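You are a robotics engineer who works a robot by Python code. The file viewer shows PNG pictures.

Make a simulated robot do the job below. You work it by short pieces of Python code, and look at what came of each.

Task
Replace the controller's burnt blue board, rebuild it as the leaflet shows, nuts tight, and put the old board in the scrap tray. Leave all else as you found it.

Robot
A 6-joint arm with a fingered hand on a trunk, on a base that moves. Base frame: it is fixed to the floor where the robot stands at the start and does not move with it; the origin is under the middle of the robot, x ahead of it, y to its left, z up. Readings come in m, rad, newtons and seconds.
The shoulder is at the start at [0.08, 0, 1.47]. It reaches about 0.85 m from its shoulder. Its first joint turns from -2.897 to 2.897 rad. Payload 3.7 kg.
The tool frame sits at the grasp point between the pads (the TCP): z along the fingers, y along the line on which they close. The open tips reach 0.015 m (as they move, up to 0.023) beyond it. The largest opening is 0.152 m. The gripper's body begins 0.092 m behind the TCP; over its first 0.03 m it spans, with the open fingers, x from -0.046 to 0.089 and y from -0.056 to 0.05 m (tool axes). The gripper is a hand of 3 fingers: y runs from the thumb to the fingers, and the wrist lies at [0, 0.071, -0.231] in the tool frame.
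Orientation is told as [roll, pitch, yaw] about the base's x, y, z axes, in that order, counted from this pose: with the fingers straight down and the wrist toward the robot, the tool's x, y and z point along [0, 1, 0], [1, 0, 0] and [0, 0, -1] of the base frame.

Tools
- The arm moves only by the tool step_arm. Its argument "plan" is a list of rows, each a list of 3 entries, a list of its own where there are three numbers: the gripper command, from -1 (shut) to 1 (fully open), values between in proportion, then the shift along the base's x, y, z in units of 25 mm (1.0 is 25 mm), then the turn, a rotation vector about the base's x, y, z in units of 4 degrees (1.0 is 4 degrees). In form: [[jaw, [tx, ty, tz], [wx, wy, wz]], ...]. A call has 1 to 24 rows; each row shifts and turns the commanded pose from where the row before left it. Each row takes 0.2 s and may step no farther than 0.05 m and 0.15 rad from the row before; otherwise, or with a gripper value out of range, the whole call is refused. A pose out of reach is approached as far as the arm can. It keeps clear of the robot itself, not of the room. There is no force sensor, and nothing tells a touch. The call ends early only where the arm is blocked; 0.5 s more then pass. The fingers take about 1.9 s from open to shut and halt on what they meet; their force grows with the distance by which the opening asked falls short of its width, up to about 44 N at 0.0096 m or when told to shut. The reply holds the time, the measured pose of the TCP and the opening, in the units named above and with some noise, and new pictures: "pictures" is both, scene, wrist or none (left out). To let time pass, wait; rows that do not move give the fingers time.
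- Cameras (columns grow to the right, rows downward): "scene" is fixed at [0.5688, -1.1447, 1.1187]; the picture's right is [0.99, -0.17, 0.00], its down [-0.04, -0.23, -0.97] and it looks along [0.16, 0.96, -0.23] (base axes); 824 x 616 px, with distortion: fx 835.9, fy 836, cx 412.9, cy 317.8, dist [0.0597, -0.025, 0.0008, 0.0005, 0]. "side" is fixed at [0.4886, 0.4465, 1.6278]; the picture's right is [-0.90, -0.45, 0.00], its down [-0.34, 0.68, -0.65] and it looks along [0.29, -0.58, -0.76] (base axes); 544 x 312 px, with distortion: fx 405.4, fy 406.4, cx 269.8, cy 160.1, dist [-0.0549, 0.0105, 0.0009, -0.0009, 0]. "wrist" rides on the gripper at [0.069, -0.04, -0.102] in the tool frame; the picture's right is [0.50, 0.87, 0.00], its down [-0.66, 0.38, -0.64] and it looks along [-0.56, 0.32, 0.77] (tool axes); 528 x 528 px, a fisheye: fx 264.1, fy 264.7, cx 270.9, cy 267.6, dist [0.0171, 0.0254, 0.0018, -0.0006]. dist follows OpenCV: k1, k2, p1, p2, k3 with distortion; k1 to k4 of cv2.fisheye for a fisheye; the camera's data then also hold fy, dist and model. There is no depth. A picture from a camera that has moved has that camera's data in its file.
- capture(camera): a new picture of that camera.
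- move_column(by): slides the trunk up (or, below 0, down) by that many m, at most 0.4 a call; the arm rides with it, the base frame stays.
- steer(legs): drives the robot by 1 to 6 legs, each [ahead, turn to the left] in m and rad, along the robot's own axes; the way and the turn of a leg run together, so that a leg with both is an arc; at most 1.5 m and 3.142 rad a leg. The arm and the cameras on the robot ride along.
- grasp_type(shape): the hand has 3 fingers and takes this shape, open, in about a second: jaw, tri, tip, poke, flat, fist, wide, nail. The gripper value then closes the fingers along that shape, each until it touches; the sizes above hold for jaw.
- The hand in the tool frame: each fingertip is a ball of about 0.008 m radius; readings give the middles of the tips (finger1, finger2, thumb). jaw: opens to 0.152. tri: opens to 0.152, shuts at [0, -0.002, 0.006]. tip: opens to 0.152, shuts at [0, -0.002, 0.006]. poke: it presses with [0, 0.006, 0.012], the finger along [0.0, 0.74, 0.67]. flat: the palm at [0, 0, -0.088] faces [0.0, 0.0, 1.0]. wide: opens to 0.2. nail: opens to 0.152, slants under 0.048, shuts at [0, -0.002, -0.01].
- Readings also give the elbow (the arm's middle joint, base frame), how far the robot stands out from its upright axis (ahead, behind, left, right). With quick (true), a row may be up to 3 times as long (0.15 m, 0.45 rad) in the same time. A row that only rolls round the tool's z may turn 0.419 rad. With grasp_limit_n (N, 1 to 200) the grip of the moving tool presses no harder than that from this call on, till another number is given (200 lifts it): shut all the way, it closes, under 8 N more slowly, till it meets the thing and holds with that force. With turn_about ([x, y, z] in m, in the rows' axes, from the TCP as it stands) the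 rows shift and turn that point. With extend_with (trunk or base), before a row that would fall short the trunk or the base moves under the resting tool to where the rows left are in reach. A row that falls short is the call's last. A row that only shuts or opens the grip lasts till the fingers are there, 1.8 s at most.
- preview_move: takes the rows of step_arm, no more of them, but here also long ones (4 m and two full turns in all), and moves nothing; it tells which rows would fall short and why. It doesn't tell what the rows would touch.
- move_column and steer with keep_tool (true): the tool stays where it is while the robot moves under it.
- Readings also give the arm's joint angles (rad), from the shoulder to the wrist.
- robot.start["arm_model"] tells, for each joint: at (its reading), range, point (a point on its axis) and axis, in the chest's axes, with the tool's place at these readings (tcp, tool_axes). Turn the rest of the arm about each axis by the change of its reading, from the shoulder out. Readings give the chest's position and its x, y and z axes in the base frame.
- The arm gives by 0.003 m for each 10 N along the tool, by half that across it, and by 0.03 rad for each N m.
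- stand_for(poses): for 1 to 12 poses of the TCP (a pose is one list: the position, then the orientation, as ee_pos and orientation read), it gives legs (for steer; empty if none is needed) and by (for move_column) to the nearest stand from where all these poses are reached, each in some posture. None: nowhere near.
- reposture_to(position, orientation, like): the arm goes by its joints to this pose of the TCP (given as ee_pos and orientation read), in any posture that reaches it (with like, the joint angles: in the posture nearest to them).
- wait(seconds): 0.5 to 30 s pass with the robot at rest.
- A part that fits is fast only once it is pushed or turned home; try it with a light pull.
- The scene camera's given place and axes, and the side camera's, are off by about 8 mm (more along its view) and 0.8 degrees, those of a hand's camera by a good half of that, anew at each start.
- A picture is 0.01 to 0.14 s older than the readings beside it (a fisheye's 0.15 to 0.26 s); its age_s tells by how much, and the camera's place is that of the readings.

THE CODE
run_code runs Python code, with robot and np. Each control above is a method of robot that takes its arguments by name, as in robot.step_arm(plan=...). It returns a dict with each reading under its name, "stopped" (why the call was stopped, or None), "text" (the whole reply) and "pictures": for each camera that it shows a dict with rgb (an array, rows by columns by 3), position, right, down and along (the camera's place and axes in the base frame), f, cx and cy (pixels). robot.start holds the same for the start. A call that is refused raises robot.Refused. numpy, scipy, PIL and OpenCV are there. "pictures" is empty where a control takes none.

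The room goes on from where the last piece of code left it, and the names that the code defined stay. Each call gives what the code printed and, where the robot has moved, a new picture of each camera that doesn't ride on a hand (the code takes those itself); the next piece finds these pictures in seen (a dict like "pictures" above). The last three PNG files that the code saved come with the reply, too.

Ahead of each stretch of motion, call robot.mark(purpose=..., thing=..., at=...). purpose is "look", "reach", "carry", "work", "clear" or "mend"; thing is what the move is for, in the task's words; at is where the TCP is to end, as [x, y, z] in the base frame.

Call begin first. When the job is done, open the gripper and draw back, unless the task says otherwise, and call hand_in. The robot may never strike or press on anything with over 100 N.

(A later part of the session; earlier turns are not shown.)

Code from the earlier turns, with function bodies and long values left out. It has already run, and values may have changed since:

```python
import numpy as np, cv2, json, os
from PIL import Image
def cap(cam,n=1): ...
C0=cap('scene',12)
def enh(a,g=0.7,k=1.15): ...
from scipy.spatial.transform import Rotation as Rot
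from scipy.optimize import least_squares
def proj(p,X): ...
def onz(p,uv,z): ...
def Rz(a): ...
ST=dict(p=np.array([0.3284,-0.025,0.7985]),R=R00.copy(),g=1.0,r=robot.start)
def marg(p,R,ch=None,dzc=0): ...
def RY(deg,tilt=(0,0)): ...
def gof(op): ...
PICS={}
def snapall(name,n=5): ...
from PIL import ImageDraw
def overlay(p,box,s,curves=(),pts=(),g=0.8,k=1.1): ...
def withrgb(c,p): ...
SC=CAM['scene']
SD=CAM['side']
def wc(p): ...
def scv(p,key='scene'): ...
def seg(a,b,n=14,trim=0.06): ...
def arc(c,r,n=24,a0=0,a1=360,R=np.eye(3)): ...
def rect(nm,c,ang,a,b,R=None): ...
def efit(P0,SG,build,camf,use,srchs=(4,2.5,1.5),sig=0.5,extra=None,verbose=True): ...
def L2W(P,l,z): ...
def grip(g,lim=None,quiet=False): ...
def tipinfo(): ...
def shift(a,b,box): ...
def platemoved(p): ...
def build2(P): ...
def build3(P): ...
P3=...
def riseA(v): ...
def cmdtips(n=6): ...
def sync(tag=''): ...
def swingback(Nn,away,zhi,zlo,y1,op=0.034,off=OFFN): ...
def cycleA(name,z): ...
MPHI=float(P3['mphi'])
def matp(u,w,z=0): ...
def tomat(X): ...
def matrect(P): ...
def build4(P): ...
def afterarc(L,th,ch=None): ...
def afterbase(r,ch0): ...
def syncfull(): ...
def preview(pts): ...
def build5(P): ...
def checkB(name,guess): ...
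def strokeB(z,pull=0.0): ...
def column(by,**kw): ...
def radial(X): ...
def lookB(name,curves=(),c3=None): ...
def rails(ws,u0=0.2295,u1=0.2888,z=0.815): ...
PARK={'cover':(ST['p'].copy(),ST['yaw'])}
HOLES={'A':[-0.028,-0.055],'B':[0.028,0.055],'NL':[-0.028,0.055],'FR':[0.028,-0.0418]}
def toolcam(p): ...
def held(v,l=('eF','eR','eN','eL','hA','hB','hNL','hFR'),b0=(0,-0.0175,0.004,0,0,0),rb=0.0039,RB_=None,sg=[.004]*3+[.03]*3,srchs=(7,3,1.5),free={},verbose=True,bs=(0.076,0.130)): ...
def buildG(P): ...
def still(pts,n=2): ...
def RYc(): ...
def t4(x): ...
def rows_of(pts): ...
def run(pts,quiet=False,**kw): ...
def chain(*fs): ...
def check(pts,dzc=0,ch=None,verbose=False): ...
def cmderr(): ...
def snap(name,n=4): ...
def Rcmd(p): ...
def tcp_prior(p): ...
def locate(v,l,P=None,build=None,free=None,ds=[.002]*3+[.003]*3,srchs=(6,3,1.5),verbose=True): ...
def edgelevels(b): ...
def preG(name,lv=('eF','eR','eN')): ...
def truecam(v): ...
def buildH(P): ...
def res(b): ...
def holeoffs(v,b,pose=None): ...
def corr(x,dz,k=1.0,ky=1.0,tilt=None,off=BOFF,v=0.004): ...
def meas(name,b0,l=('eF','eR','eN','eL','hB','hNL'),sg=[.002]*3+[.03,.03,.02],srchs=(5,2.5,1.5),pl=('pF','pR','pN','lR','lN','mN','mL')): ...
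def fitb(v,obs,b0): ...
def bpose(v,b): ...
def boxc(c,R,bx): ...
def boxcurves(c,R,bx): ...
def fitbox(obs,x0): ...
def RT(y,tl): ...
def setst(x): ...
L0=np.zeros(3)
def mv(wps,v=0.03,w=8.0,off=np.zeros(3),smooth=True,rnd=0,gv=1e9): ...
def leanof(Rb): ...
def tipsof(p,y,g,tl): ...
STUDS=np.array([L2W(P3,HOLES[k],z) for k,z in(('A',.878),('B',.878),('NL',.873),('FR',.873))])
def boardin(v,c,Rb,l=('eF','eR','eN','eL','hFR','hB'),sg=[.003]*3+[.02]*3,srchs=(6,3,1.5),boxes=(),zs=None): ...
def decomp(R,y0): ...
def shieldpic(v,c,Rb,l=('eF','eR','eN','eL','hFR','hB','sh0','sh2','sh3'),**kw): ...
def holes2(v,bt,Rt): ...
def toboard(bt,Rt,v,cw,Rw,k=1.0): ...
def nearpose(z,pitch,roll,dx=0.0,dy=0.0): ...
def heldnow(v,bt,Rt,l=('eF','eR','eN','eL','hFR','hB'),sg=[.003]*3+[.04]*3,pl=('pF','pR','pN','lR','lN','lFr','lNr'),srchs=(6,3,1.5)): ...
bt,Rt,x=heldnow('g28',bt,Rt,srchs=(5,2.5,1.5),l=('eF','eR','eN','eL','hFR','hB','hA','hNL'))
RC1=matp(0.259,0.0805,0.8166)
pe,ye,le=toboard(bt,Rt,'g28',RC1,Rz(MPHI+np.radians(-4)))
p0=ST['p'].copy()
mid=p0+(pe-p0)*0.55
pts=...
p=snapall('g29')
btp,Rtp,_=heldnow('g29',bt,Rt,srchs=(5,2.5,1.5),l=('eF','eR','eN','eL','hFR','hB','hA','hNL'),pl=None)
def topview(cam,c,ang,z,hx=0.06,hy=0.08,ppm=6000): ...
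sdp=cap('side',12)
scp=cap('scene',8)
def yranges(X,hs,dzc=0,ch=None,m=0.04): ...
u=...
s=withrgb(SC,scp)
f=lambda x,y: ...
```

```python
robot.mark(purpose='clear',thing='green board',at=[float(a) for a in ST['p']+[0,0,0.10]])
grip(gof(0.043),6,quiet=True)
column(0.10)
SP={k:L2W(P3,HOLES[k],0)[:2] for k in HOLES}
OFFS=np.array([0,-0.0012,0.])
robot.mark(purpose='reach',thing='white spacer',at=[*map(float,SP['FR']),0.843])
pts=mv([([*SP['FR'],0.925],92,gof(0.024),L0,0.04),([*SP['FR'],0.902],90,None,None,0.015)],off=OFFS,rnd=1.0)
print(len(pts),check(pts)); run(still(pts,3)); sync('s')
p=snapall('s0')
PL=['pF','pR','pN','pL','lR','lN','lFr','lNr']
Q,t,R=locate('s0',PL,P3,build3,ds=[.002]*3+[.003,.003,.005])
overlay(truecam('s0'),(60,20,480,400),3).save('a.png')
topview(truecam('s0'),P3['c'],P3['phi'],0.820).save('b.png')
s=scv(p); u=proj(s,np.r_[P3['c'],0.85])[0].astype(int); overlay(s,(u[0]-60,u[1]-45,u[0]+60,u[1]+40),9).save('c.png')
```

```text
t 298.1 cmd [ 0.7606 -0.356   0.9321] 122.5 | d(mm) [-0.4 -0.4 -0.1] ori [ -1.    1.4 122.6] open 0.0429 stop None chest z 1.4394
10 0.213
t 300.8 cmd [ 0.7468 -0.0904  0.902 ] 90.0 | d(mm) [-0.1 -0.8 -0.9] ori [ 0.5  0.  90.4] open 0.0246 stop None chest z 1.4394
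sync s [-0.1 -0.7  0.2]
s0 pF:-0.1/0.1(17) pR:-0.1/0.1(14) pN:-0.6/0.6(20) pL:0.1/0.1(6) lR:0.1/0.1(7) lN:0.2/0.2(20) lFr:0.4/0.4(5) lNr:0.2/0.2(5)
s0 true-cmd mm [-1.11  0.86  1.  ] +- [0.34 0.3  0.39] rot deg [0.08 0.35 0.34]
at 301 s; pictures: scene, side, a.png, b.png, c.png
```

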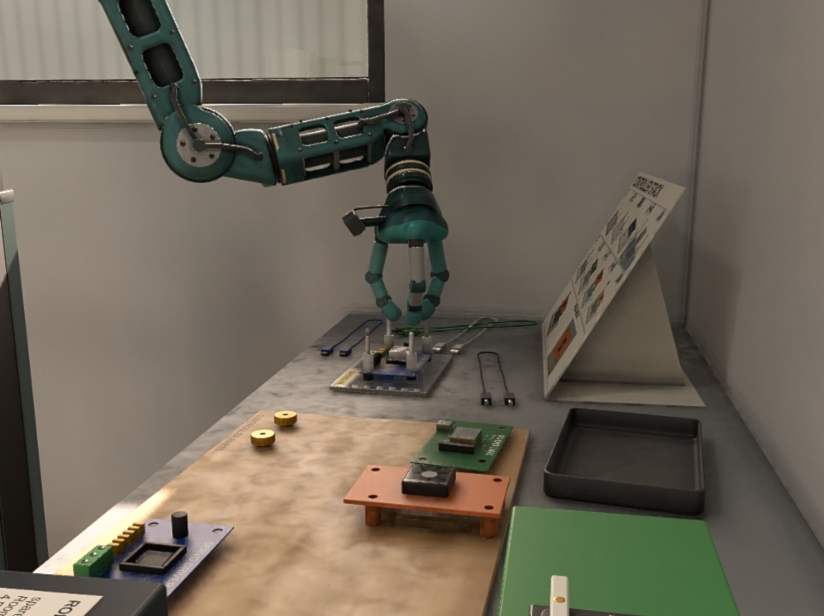

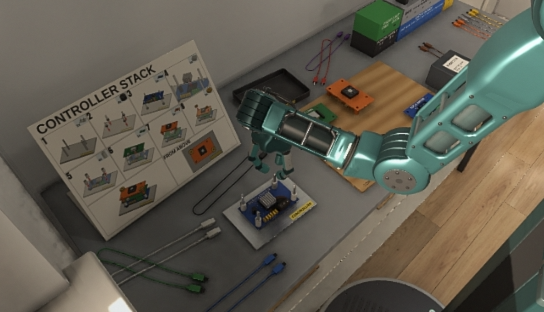

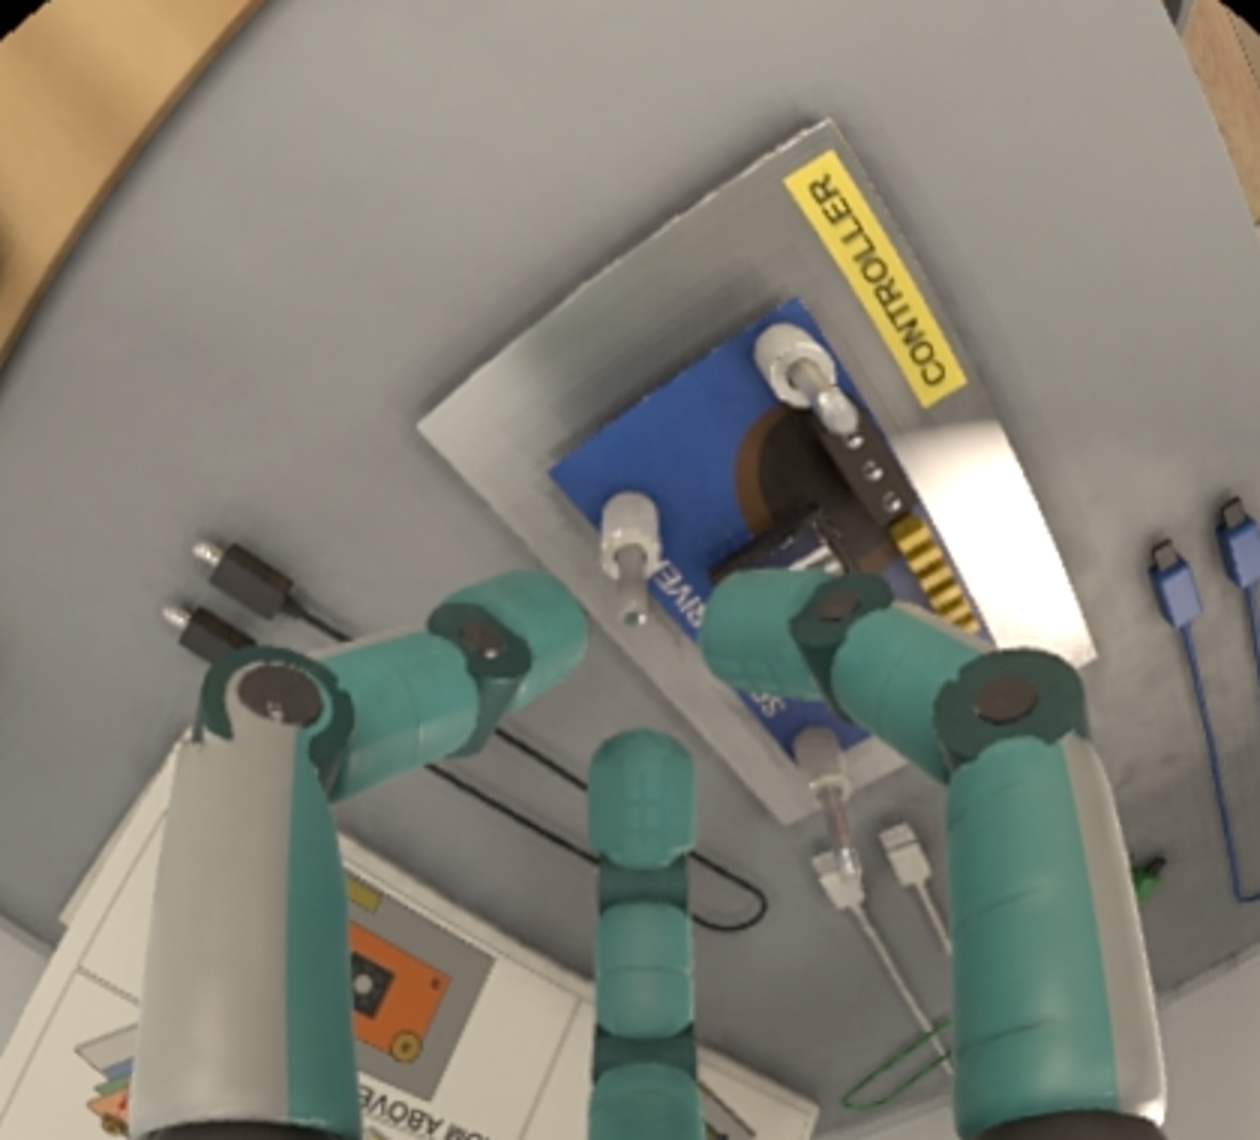

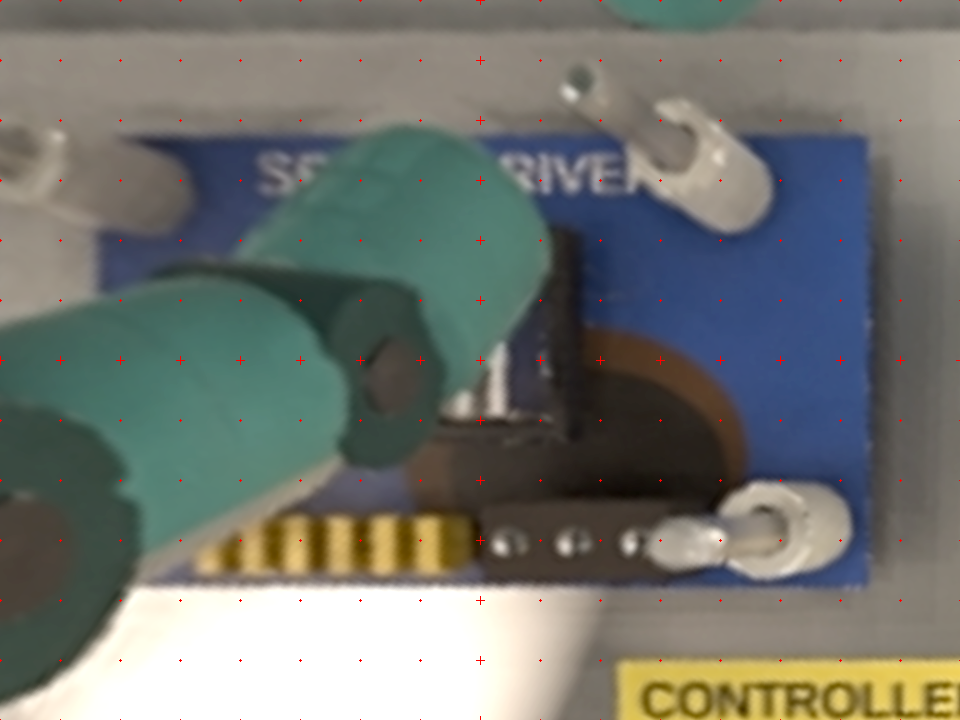

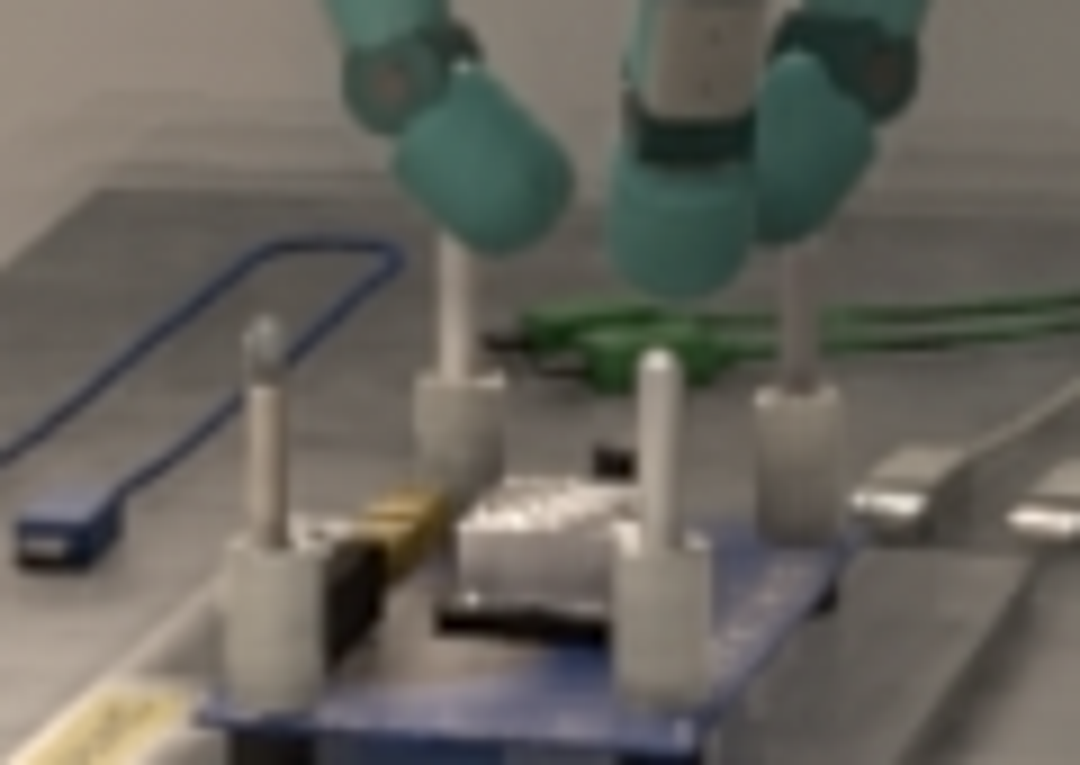

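```python
def cylsil(cam,c,r,z0,z1,n=8):
    "two silhouette lines of an upright cylinder as seen from cam"
    d=np.array(c[:2])-cam['position'][:2]; D=np.linalg.norm(d); d/=D; a=np.arcsin(r/D); o=[]
    for sg in (1,-1):
        nn=np.array([-d[1],d[0]])*sg*np.cos(a)-d*np.sin(a); q=np.array(c[:2])+r*nn; o.append(seg([*q,z0],[*q,z1],n,0.1))
    return np.concatenate([o[0][0],o[1][0]]),np.concatenate([o[0][1],o[1][1]])
def buildS(P):
    B=build3(P); c=L2W(P,P['bo'],P['zb']); B.update(rect('b',c,P['phi']+P['bphi'],0.076,0.130))
    for k in HOLES:
        q=L2W(P,HOLES[k]+P['o'+k],P['zs']); B['so'+k]=arc(q,P['rs'],24); B['si'+k]=arc(q,P['ri'],16)
        for nm,cam in P['cams'].item().items():
            B['ss'+k+nm]=cylsil(cam,q,P['rs'],P['zb']+0.002,P['zs']-0.002)
            B['st'+k+nm]=cylsil(cam,L2W(P,HOLES[k]+P['t'+k],0),P['rt'],0.845,0.867)
    return B
PS=dict(P3); PS.update(bo=np.zeros(2),zb=0.820,bphi=0.,zs=0.8422,rs=0.0072,ri=0.004,rt=0.0026,**{'o'+k:np.zeros(2) for k in HOLES},**{'t'+k:np.zeros(2) for k in HOLES})
def fitS(v,use,free,P=None,srchs=(4,2.5,1.5),verbose=True):
    P=dict(P or PS); cams={'w':truecam(v),'c':scv(v)}; P.pop('cams',None)
    def bld(Q): Q=dict(Q); Q['cams']=np.array(cams); return buildS(Q)
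    Q,S=efit(P,free,bld,lambda Q,k:cams[k],use,srchs=srchs,verbose=verbose)
    for k in free: print('  ',k,np.round(Q[k]*1000,2),np.round(S[k]*1000,2),end=';')
    print(); return Q,bld(Q)
Q,B=fitS('s0',{'w':['bF','bR','bN','soA','siA','soFR','siFR','ssAw','ssFRw','ssBw','stAw','stFRw','stBw'],'c':['bR']+['ss'+k+'c' for k in HOLES]+['st'+k+'c' for k in HOLES]},
  dict(bo=0.001,zb=0.002,bphi=0.01,zs=0.001,rs=0.001,ri=0.001,rt=0.0005,**{'o'+k:0.001 for k in HOLES},**{'t'+k:0.0005 for k in HOLES}))
PS.update({k:Q[k] for k in('bo','zb','bphi','zs','rs','ri','rt','oA','oB','oNL','oFR')})
def half(c): return [c[:len(c)//2],c[len(c)//2:]]
overlay(truecam('s0'),(230,105,370,325),6,[B[k][0] for k in('bF','bR','bN','soA','siA','soFR','siFR')]+sum([half(B[k][0]) for k in('ssAw','ssFRw','ssBw','stAw','stFRw','stBw')],[])).save('a.png')
s=scv('s0'); u=proj(s,np.r_[P3['c'],0.85])[0].astype(int); overlay(s,(u[0]-45,u[1]-35,u[0]+45,u[1]+35),12,[B['bR'][0]]+[B['so'+k][0] for k in HOLES]+sum([half(B[a+k+'c'][0]) for k in HOLES for a in('ss','st')],[]),pts=STUDS).save('b.png')
```

```text
w bF:0.1/0.1(14) bR:-0.1/0.2(14) bN:0.1/0.1(20) soA:0.1/0.3(24) siA:0.0/0.2(16) soFR:0.0/0.4(23) siFR:-0.1/0.3(16) ssAw:-0.0/0.1(16) ssFRw:0.1/0.2(16) ssBw:-0.2/0.5(13) stAw:-0.1/0.3(15) stFRw:0.0/0.4(16) stBw:-0.2/0.3(14)
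c bR:0.2/0.3(14) ssAc:0.2/0.2(16) ssBc:0.1/0.1(14) ssNLc:0.0/0.2(14) ssFRc:-0.1/0.1(16) stAc:0.1/0.1(15) stBc:0.1/0.1(11) stNLc:-0.1/0.1(15) stFRc:-0.1/0.7(16)
   bo [0.03 0.47] [0.13 0.21];   zb 818.2 [0.34];   bphi 0.85 [3.17];   zs 842.86 [0.64];   rs 7.08 [0.08];   ri 3.87 [0.13];   rt 3.0 [0.1];   oA [0.31 0.37] [0.1  0.26];   oB [0.01 0.33] [0.28 0.74];   oNL [-0.06 -0.02] [0.42 0.97];   oFR [0.38 0.31] [0.19 0.27];   tA [-0.05  0.03] [0.16 0.48];   tB [-0.33  0.25] [0.21 0.43];   tNL [-0.23 -0.06] [0.34 0.49];   tFR [-0.2  -0.02] [0.24 0.33];
at 301 s; pictures: a.png, b.png
```

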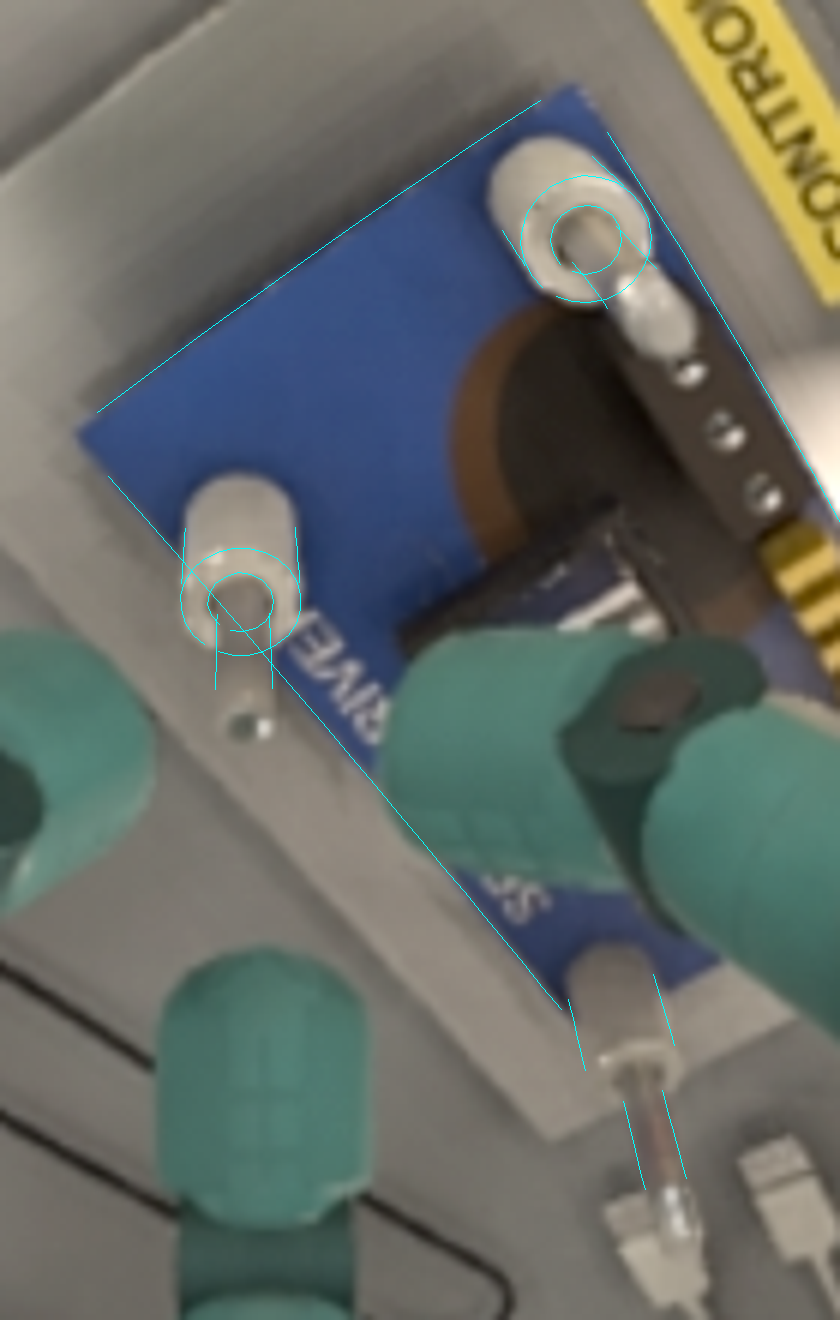

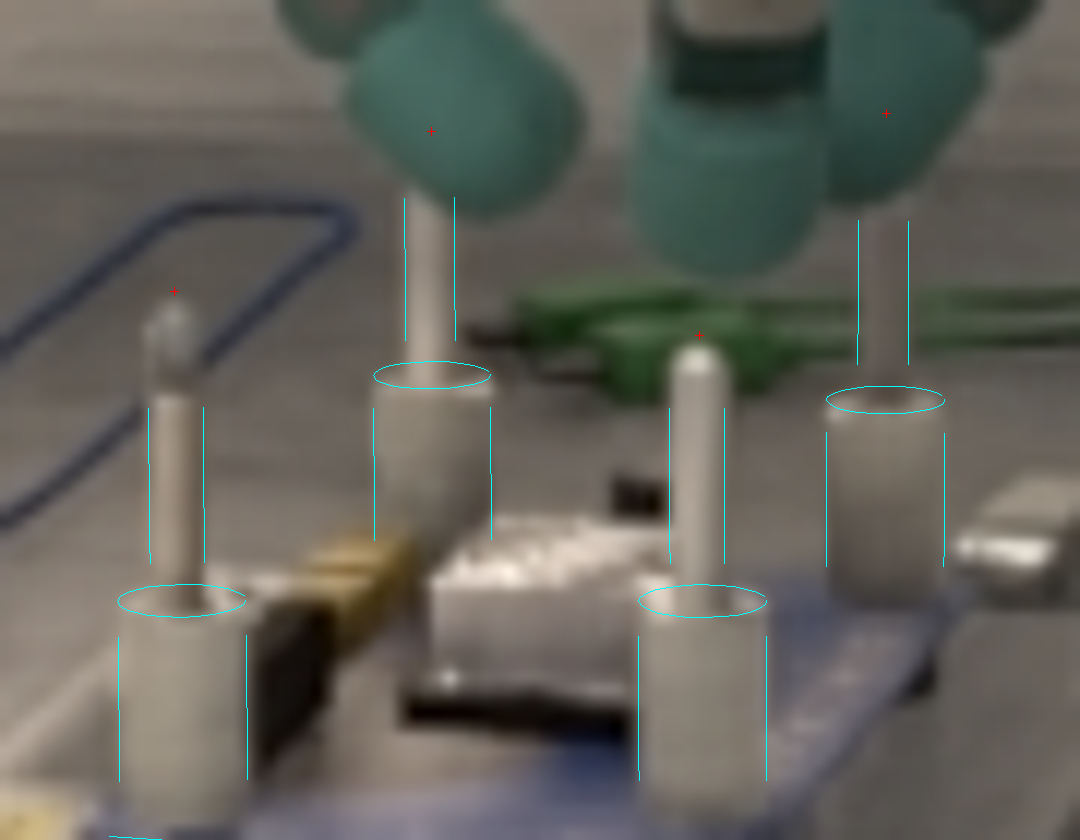

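```python
def err(v): return PICS[v]['pose'][0]-PICS[v]['cmd'][0]
e=err('s0')+[0.0001,0.0007,-0.0002]*np.array(0)   # picture was taken after the sync
X=np.r_[SP['FR'],0]-[e[0]*0.7,e[1]*0.7,0]
pts=mv([(X+[0,0,0.885],None,None,None,0.015),(X+[0,0,0.852],None,None,None,0.015),(X+[0,0,0.842],None,None,None,0.008)],off=OFFS); run(still(pts,1),quiet=True)
grip(gof(0.009),6); tipinfo(); sync('grip')
p=snapall('s1'); Q,t,R=locate('s1',PL,P3,build3,ds=[.002]*3+[.003,.003,.005])
print('stud in tool',np.round(R.T@(np.r_[SP['FR'],0.838]-t)*1000,1))
def pics2(v,c3=None,curves=(),hw=(70,70),sw=7,hs=(45,40),ss=11):
    p=PICS[v]; c=truecam(v) if 'pose' in p else wc(v); t=(p.get('pose') or tcp_prior(p))[0]; c3=t-[0,0,0.012] if c3 is None else np.array(c3)
    u=proj(c,c3)[0].astype(int); overlay(c,(u[0]-hw[0],u[1]-hw[1],u[0]+hw[0],u[1]+hw[1]),sw,curves).save('a.png')
    s=scv(p); u=proj(s,c3)[0].astype(int); overlay(s,(u[0]-hs[0],u[1]-hs[1],u[0]+hs[0],u[1]+hs[1]),ss,curves).save('b.png')
pics2('s1')
```

```text
t 303.5 cmd [ 0.7476 -0.091   0.842 ] 90.0 | d(mm) [1.3 0.2 0.1] ori [ 0.5  0.1 90.4] open 0.0126 stop None chest z 1.4394
tips [[11.8, 7.3, 4.7], [-11.2, 6.9, 4.0], [0.3, -13.1, 6.0]] centre [0.4 0.3] r 13.4
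s1 pF:-0.0/0.1(11) pR:-0.1/0.3(14) pN:-1.1/1.1(18) pL:-0.2/0.2(2) lR:0.0/0.0(7) lN:0.1/0.1(20) lFr:0.5/0.5(5) lNr:0.2/0.2(5)
s1 true-cmd mm [-0.69 -0.04  0.96] +- [0.2  0.17 0.3 ] rot deg [0.05 0.28 0.26]
stud in tool [ 0.1 -0.6  5. ]
at 304 s; pictures: scene, side, a.png, b.png
```

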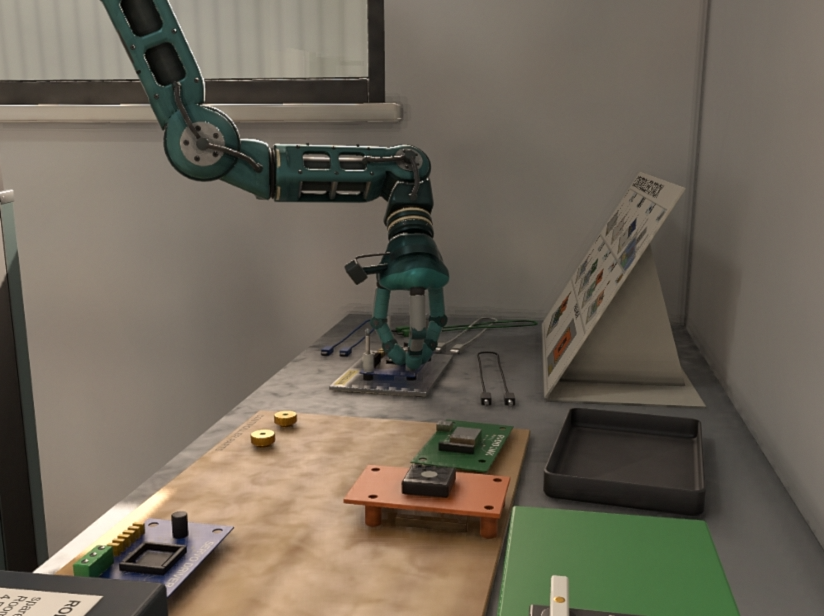

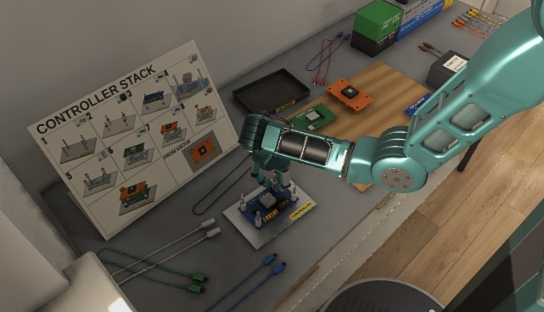

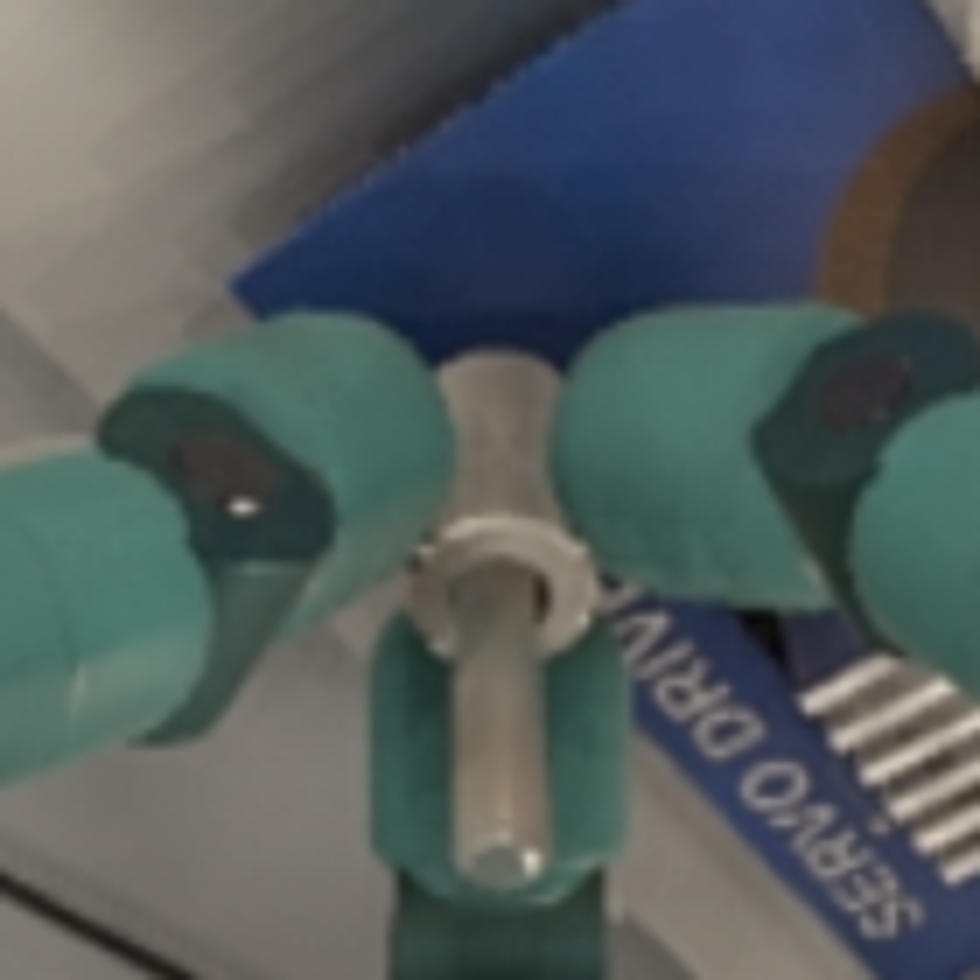

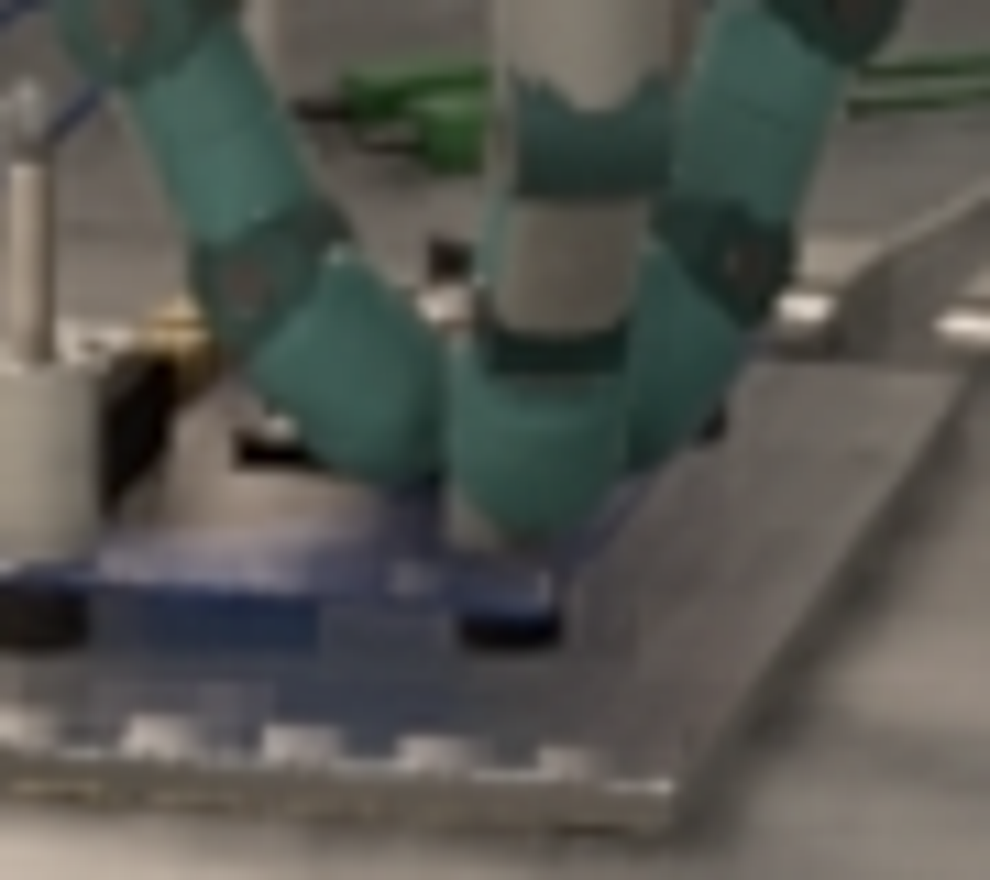

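```python
SPOT={'FR':matp(0.165,0.092),'A':matp(0.105,0.092),'B':matp(0.165,0.032),'NL':matp(0.105,0.032)}
OFFS=np.array([0,-0.0006,0.])
def carryoff(k,yend,zend,ztop=0.910,pre=0.0):
    g0=ST['p']+RYc()@OFFS; S=SPOT[k]; mid=g0+(S-g0)*0.45; mid[2]=ztop+0.003
    a=mv([([*g0[:2],g0[2]+0.01],None,None,None,0.006),([*g0[:2],0.903],None,None,None,0.010)],off=OFFS,smooth=False)
    b=chain(lambda:a,lambda:mv([([*g0[:2],ztop+0.006],None,None,None,0.012),(mid,(ST['yaw']+yend)/2,None,None,0.04),(S+[0,0,zend+0.035],yend,None,None,0.04),(S+[0,0,zend+0.008],None,None,None,0.015),(S+[0,0,zend],None,None,None,0.006)],off=OFFS,rnd=0.7,smooth=False))
    return b
robot.mark(purpose='carry',thing='white spacer',at=[*map(float,SPOT['FR'][:2]),0.831])
pts=carryoff('FR',80,0.836); print(len(pts),check(pts)); run(still(pts,2)); sync('c'); tipinfo()
p=snapall('s2'); platemoved(p)
def spacerin(v,b0=(0,-0.0006,0.0),tl0=(0,0),use_scene=True):
    "top centre and tilt of the held spacer, in the tool"
    tc=toolcam(PICS[v])
    def bld(P):
        Rr=Rot.from_rotvec([*P['tl'],0]).as_matrix(); c=P['c']; B={'o':arc(c,0.00705,28,R=Rr),'i':arc(c,0.00385,20,R=Rr)}
        B['b']=arc(c+Rr@[0,0,0.024],0.00705,10,-75,15,R=Rr); return B
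    Q,S=efit(dict(c=np.array(b0),tl=np.array(tl0,float)),dict(c=0.002,tl=0.05),bld,lambda P,k:tc,{v:['o','i','b']},srchs=(5,2.5,1.5))
    print(v,'spacer top in tool',np.round(Q['c']*1000,2),np.round(S['c']*1000,2),'tilt',np.round(np.degrees(Q['tl']),1),np.round(np.degrees(S['tl']),1))
    B=bld(Q); u=proj(tc,[0,0,0.01])[0].astype(int); overlay(tc,(u[0]-45,u[1]-45,u[0]+45,u[1]+45),10,[B[k][0] for k in B]).save('a.png')
    return Q['c'],Q['tl']
pics2('s2'); cS,tS=spacerin('s2')
```

```text
18 0.202
t 308.0 cmd [ 0.6683 -0.3324  0.836 ] 80.0 | d(mm) [-0.7  0.4  1.3] ori [ 0.3 -0.2 80.4] open 0.0125 stop None chest z 1.4394
tips [[11.8, 7.3, 4.7], [-9.8, 5.6, 5.2], [0.3, -13.1, 6.0]] centre [ 1.5 -0.4] r 12.8
Traceback (most recent call last):
  File "code102", line 11, in <module>
    p=snapall('s2'); platemoved(p)
                     ~~~~~~~~~~^^^
  File "code23", line 14, in platemoved
    def platemoved(p): print('plate shift px (scene)',shift(C0,p['scene'],(324,372,356,396)),shift(C0,p['scene'],(410,384,440,400)))
                                                      ~~~~~^^^^^^^^^^^^^^^^^^^^^^^^^^^^^^^^^
  File "code23", line 13, in shift
    W=np.eye(2,3,dtype=np.float32); c,W=cv2.findTransformECC(A,B,W,cv2.MOTION_TRANSLATION,(3,50,1e-5),None,1); return np.round(W[:,2],2)
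                                        ~~~~~~~~~~~~~~~~~~~~^^^^^^^^^^^^^^^^^^^^^^^^^^^^^^^^^^^^^^^^^^^^^^^^^
cv2.error: OpenCV(4.12.0) /io/opencv/modules/video/src/ecc.cpp:574: error: (-7:Iterations do not converge) NaN encountered. in function 'findTransformECC'
at 308 s; pictures: scene, side
```

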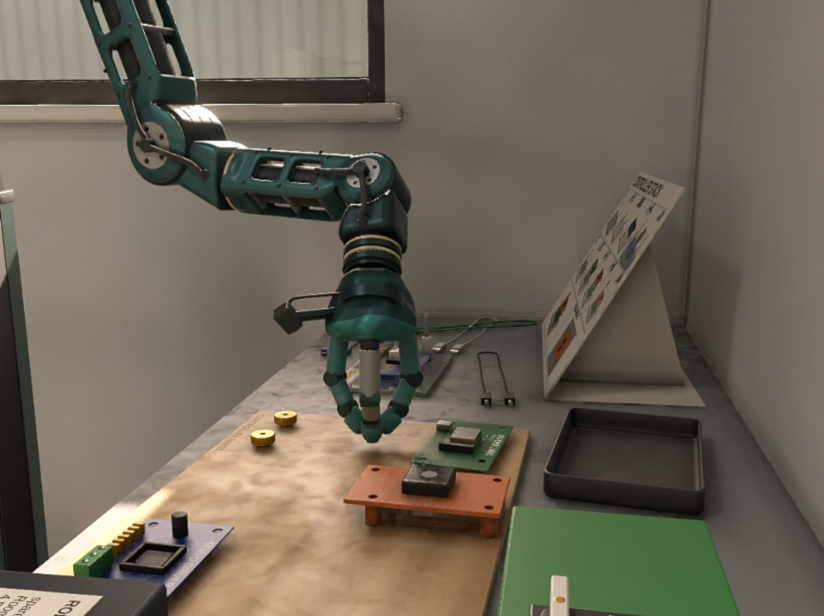

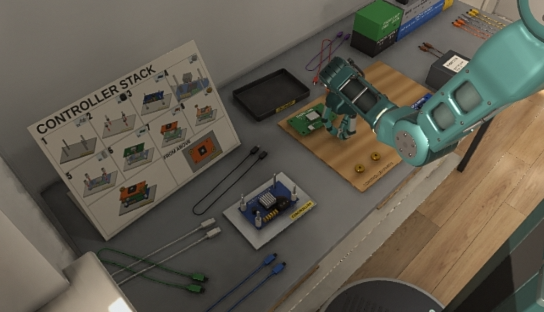

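```python
def spacerin(v,b0=(0,-0.0006,0.0),tl0=(0,0),use_scene=True):
    "top centre and tilt of the held spacer, in the tool"
    tc=toolcam(PICS[v])
    def bld(P):
        Rr=Rot.from_rotvec([*P['tl'],0]).as_matrix(); c=P['c']; B={'o':arc(c,0.00705,28,R=Rr),'i':arc(c,0.00385,20,R=Rr)}
        B['b']=arc(c+Rr@[0,0,0.024],0.00705,10,-75,15,R=Rr); return B
    Q,S=efit(dict(c=np.array(b0),tl=np.array(tl0,float)),dict(c=0.002,tl=0.05),bld,lambda P,k:tc,{v:['o','i','b']},srchs=(5,2.5,1.5))
    print(v,'spacer top in tool',np.round(Q['c']*1000,2),np.round(S['c']*1000,2),'tilt',np.round(np.degrees(Q['tl']),1),np.round(np.degrees(S['tl']),1))
    B=bld(Q); u=proj(tc,[0,0,0.01])[0].astype(int); overlay(tc,(u[0]-45,u[1]-45,u[0]+45,u[1]+45),10,[B[k][0] for k in B]).save('a.png')
    return Q['c'],Q['tl']
spacerin('s1',b0=(0,-0.0006,0.0008))
pics2('s2'); cS,tS=spacerin('s2')
```

```text
s1 o:-0.6/0.6(3) i:0.0/0.1(15) b:-0.0/0.1(6)
s1 spacer top in tool [-0.3   0.17 -0.25] [0.9  0.56 1.45] tilt [-0.3 -0.4] [1.7 1.2]
s2 o:-0.3/0.3(5) i:0.5/0.5(20) b:0.0/0.1(9)
s2 spacer top in tool [-0.51  0.42  0.5 ] [0.88 0.63 1.47] tilt [-0.5 -0.9] [1.3 0.9]
at 308 s; pictures: b.png, a.png
```

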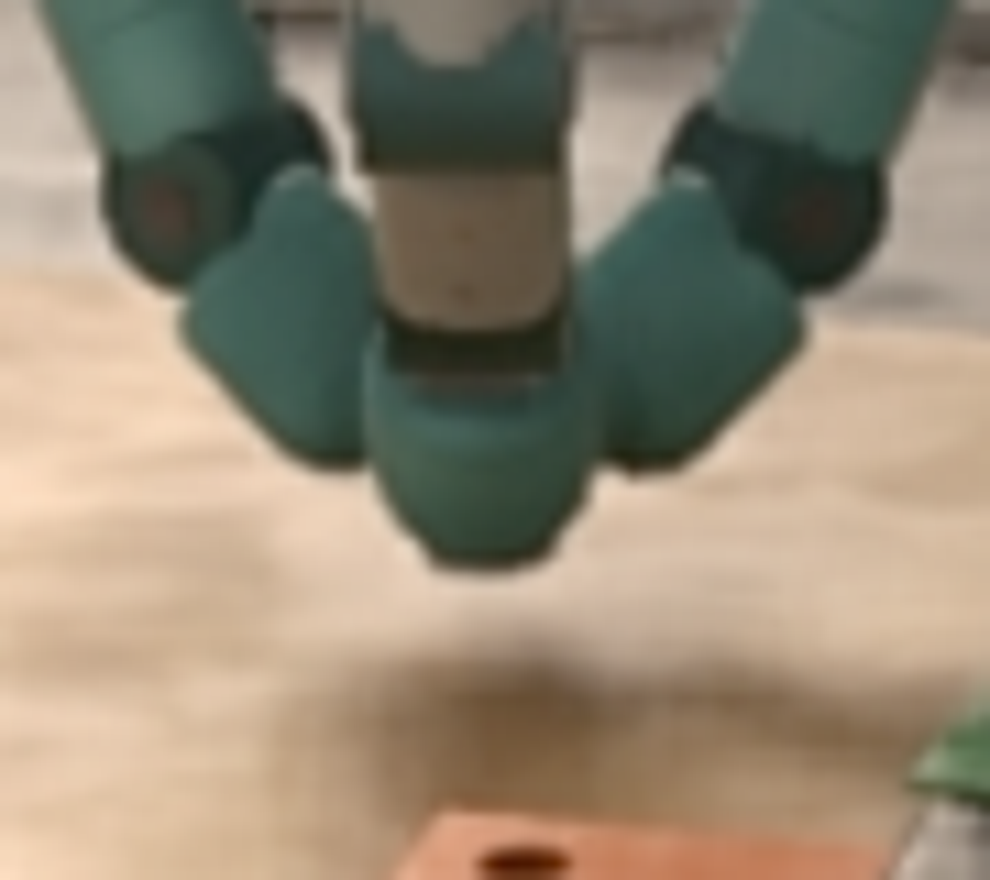

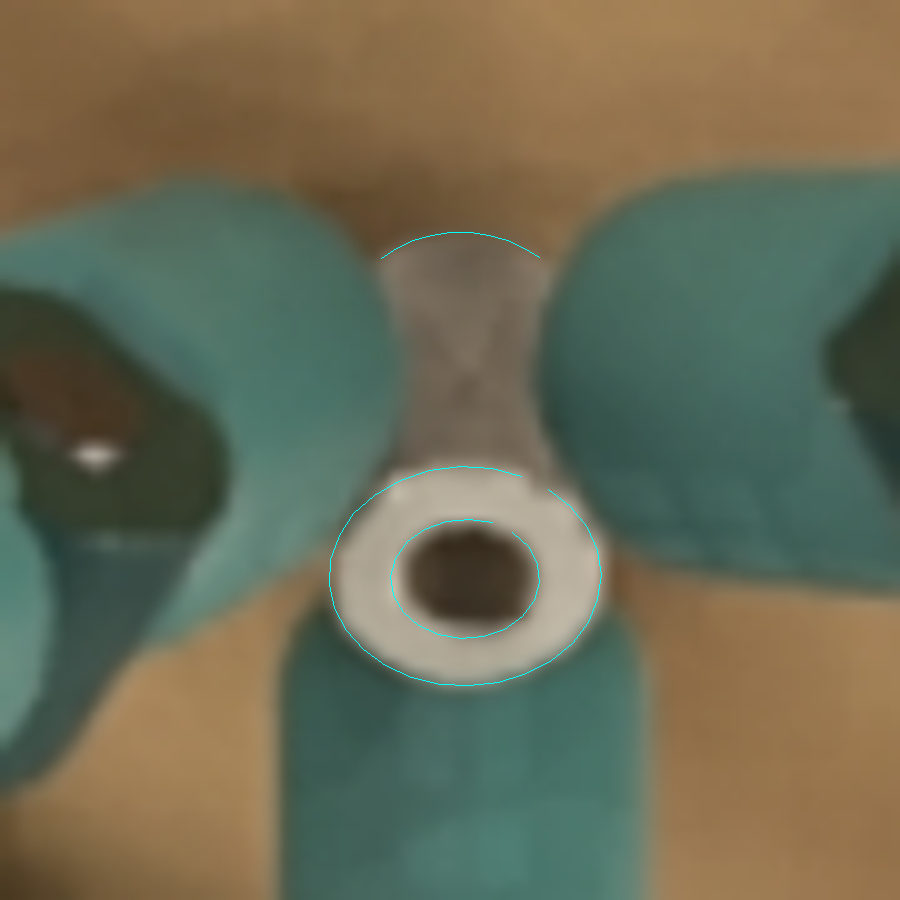

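```python
def platemoved(p):
    try: print('plate shift px (scene)',shift(C0,p['scene'],(324,372,356,396)),shift(C0,p['scene'],(410,384,440,400)))
    except Exception: print('plate hidden')
ZPUT=0.8297
def putdown(k):
    g0=ST['p']+RYc()@OFFS
    if g0[2]>ZPUT+0.0008: run(still(mv([([*g0[:2],ZPUT],)],v=0.004,off=OFFS,smooth=False),1),quiet=True)
    PARK['sp'+k]=(ST['p']+RYc()@OFFS,ST['yaw'])
    robot.mark(purpose='clear',thing='white spacer',at=[*map(float,g0[:2]),0.87])
    grip(gof(0.024),6,quiet=True)
def tostud(k,yaw,zend=0.842,e=np.array([-0.0007,0.0002]),g=None,zhi=0.912):
    g0=ST['p']+RYc()@OFFS; X=np.r_[SP[k]-e,0]; mid=g0+(X-g0)*0.5; mid[2]=zhi
    return mv([([*g0[:2],0.862],None,None,None,0.015),([*g0[:2],0.885],None,g,None,0.025),(mid,(ST['yaw']+yaw)/2,None,None,0.045),(X+[0,0,zhi],yaw,None,None,0.04),(X+[0,0,0.893],None,None,None,0.014),(X+[0,0,zend+0.01],None,None,None,0.014),(X+[0,0,zend],None,None,None,0.008)],off=OFFS,rnd=0.6,smooth=False)
def gripsp(k,name):
    grip(gof(0.009),6,quiet=True); tipinfo(); sync('grip')
    p=snapall(name); Q,t,R=locate(name,PL,P3,build3,ds=[.002]*3+[.003,.003,.005])
    d=R.T@(np.r_[SP[k],0.838]-t); print('stud in tool',np.round(d*1000,1)); pics2(name); return d
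putdown('FR')
robot.mark(purpose='reach',thing='white spacer',at=[*map(float,SP['A']),0.842])
pts=tostud('A',85); print(len(pts),check(pts))
for x_ in pts: print(np.round(x_[0],4),round(x_[1]))
```

```text
15 0.107
[ 0.6683 -0.3324  0.8443] 80
[ 0.6683 -0.3324  0.8597] 80
[ 0.6687 -0.3281  0.8797] 80
[ 0.6715 -0.2964  0.8928] 81
[ 0.6754 -0.2537  0.902 ] 82
[ 0.6792 -0.2115  0.91  ] 82
[ 0.6827 -0.1718  0.912 ] 83
[ 0.6862 -0.133   0.912 ] 84
[ 0.6895 -0.0961  0.9113] 85
[ 0.6908 -0.0819  0.9027] 85
[ 0.6908 -0.0819  0.8891] 85
[ 0.6908 -0.0819  0.8754] 85
[ 0.6908 -0.0819  0.8618] 85
[ 0.6908 -0.0819  0.8501] 85
[ 0.6908 -0.0819  0.842 ] 85
at 310 s; pictures: scene, side
```

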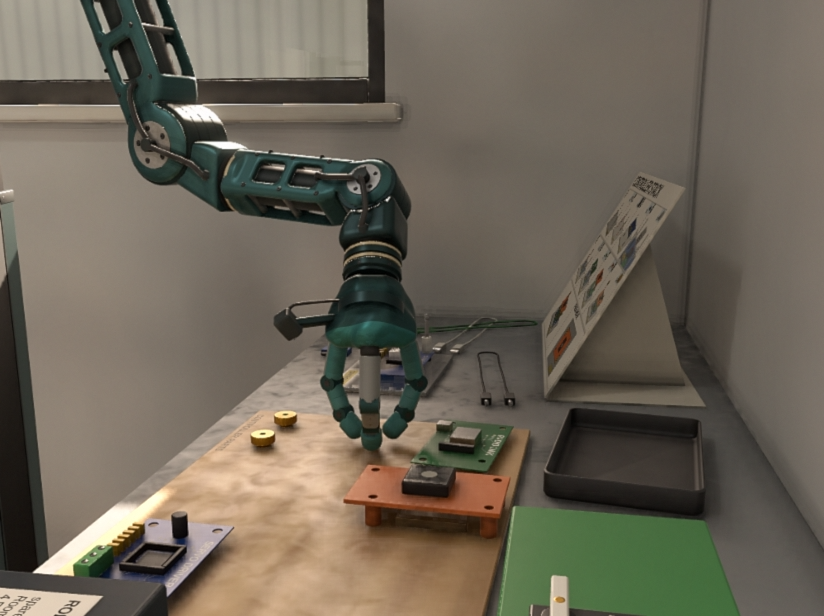

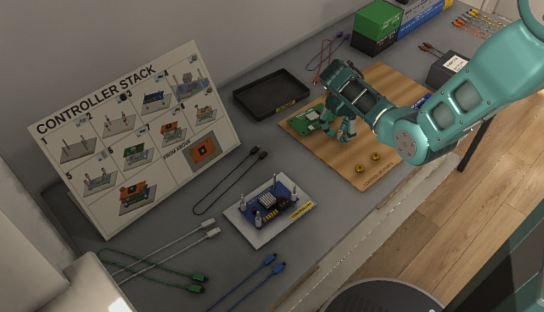

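```python
p=snapall('s3'); cS,tS=spacerin('s3'); import shutil; shutil.copy('a.png','c.png')
assert np.abs(np.degrees(tS)).max()<4
def tostud(k,yaw,zend=0.842,e=np.array([-0.0007,0.0002]),g=None,zhi=0.912):
    g0=ST['p']+RYc()@OFFS; X=np.r_[SP[k]-e,0]; mid=g0+(X-g0)*0.5; mid[2]=zhi; u=(X-g0)[:2]; u=np.r_[u/np.linalg.norm(u),0]
    return mv([([*g0[:2],0.862],None,None,None,0.015),([*g0[:2],0.885],None,g,None,0.025),(mid,(ST['yaw']+yaw)/2,None,None,0.045),(X-0.02*u+[0,0,zhi],yaw,None,None,0.045),(X+[0,0,zhi-0.002],None,None,None,0.018),(X+[0,0,0.893],None,None,None,0.011),(X+[0,0,zend+0.01],None,None,None,0.014),(X+[0,0,zend],None,None,None,0.008)],off=OFFS,rnd=0.6,smooth=False)
pts=tostud('A',85); print(len(pts),check(pts)); run(still(pts,1),quiet=True); d=gripsp('A','s4')
```

```text
s3 o:0.2/0.3(22) i:0.5/0.5(20) b:0.1/0.1(10)
s3 spacer top in tool [-0.95  0.8   1.81] [0.7  0.45 1.13] tilt [ 0.7 -0.3] [1.  0.8]
16 0.097
tips [[11.7, 6.1, 5.2], [-12.7, 6.5, 5.8], [-0.5, -13.1, 5.3]] centre [-0.6  0.4] r 13.5
sync grip [-0.5  0.2  0.9]
s4 pF:-0.1/0.1(4) pR:-0.0/0.1(14) pN:-0.4/0.8(10) pL:-0.1/0.1(7) lR:-0.0/0.0(7) lN:0.0/0.1(20) lFr:0.7/0.7(5) lNr:0.1/0.1(5)
s4 true-cmd mm [-1.62  0.24  0.95] +- [0.14 0.14 0.58] rot deg [0.05 0.13 0.18]
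stud in tool [-1.4 -0.7  5.8]
at 315 s; pictures: scene, side, c.png, a.png, b.png
```

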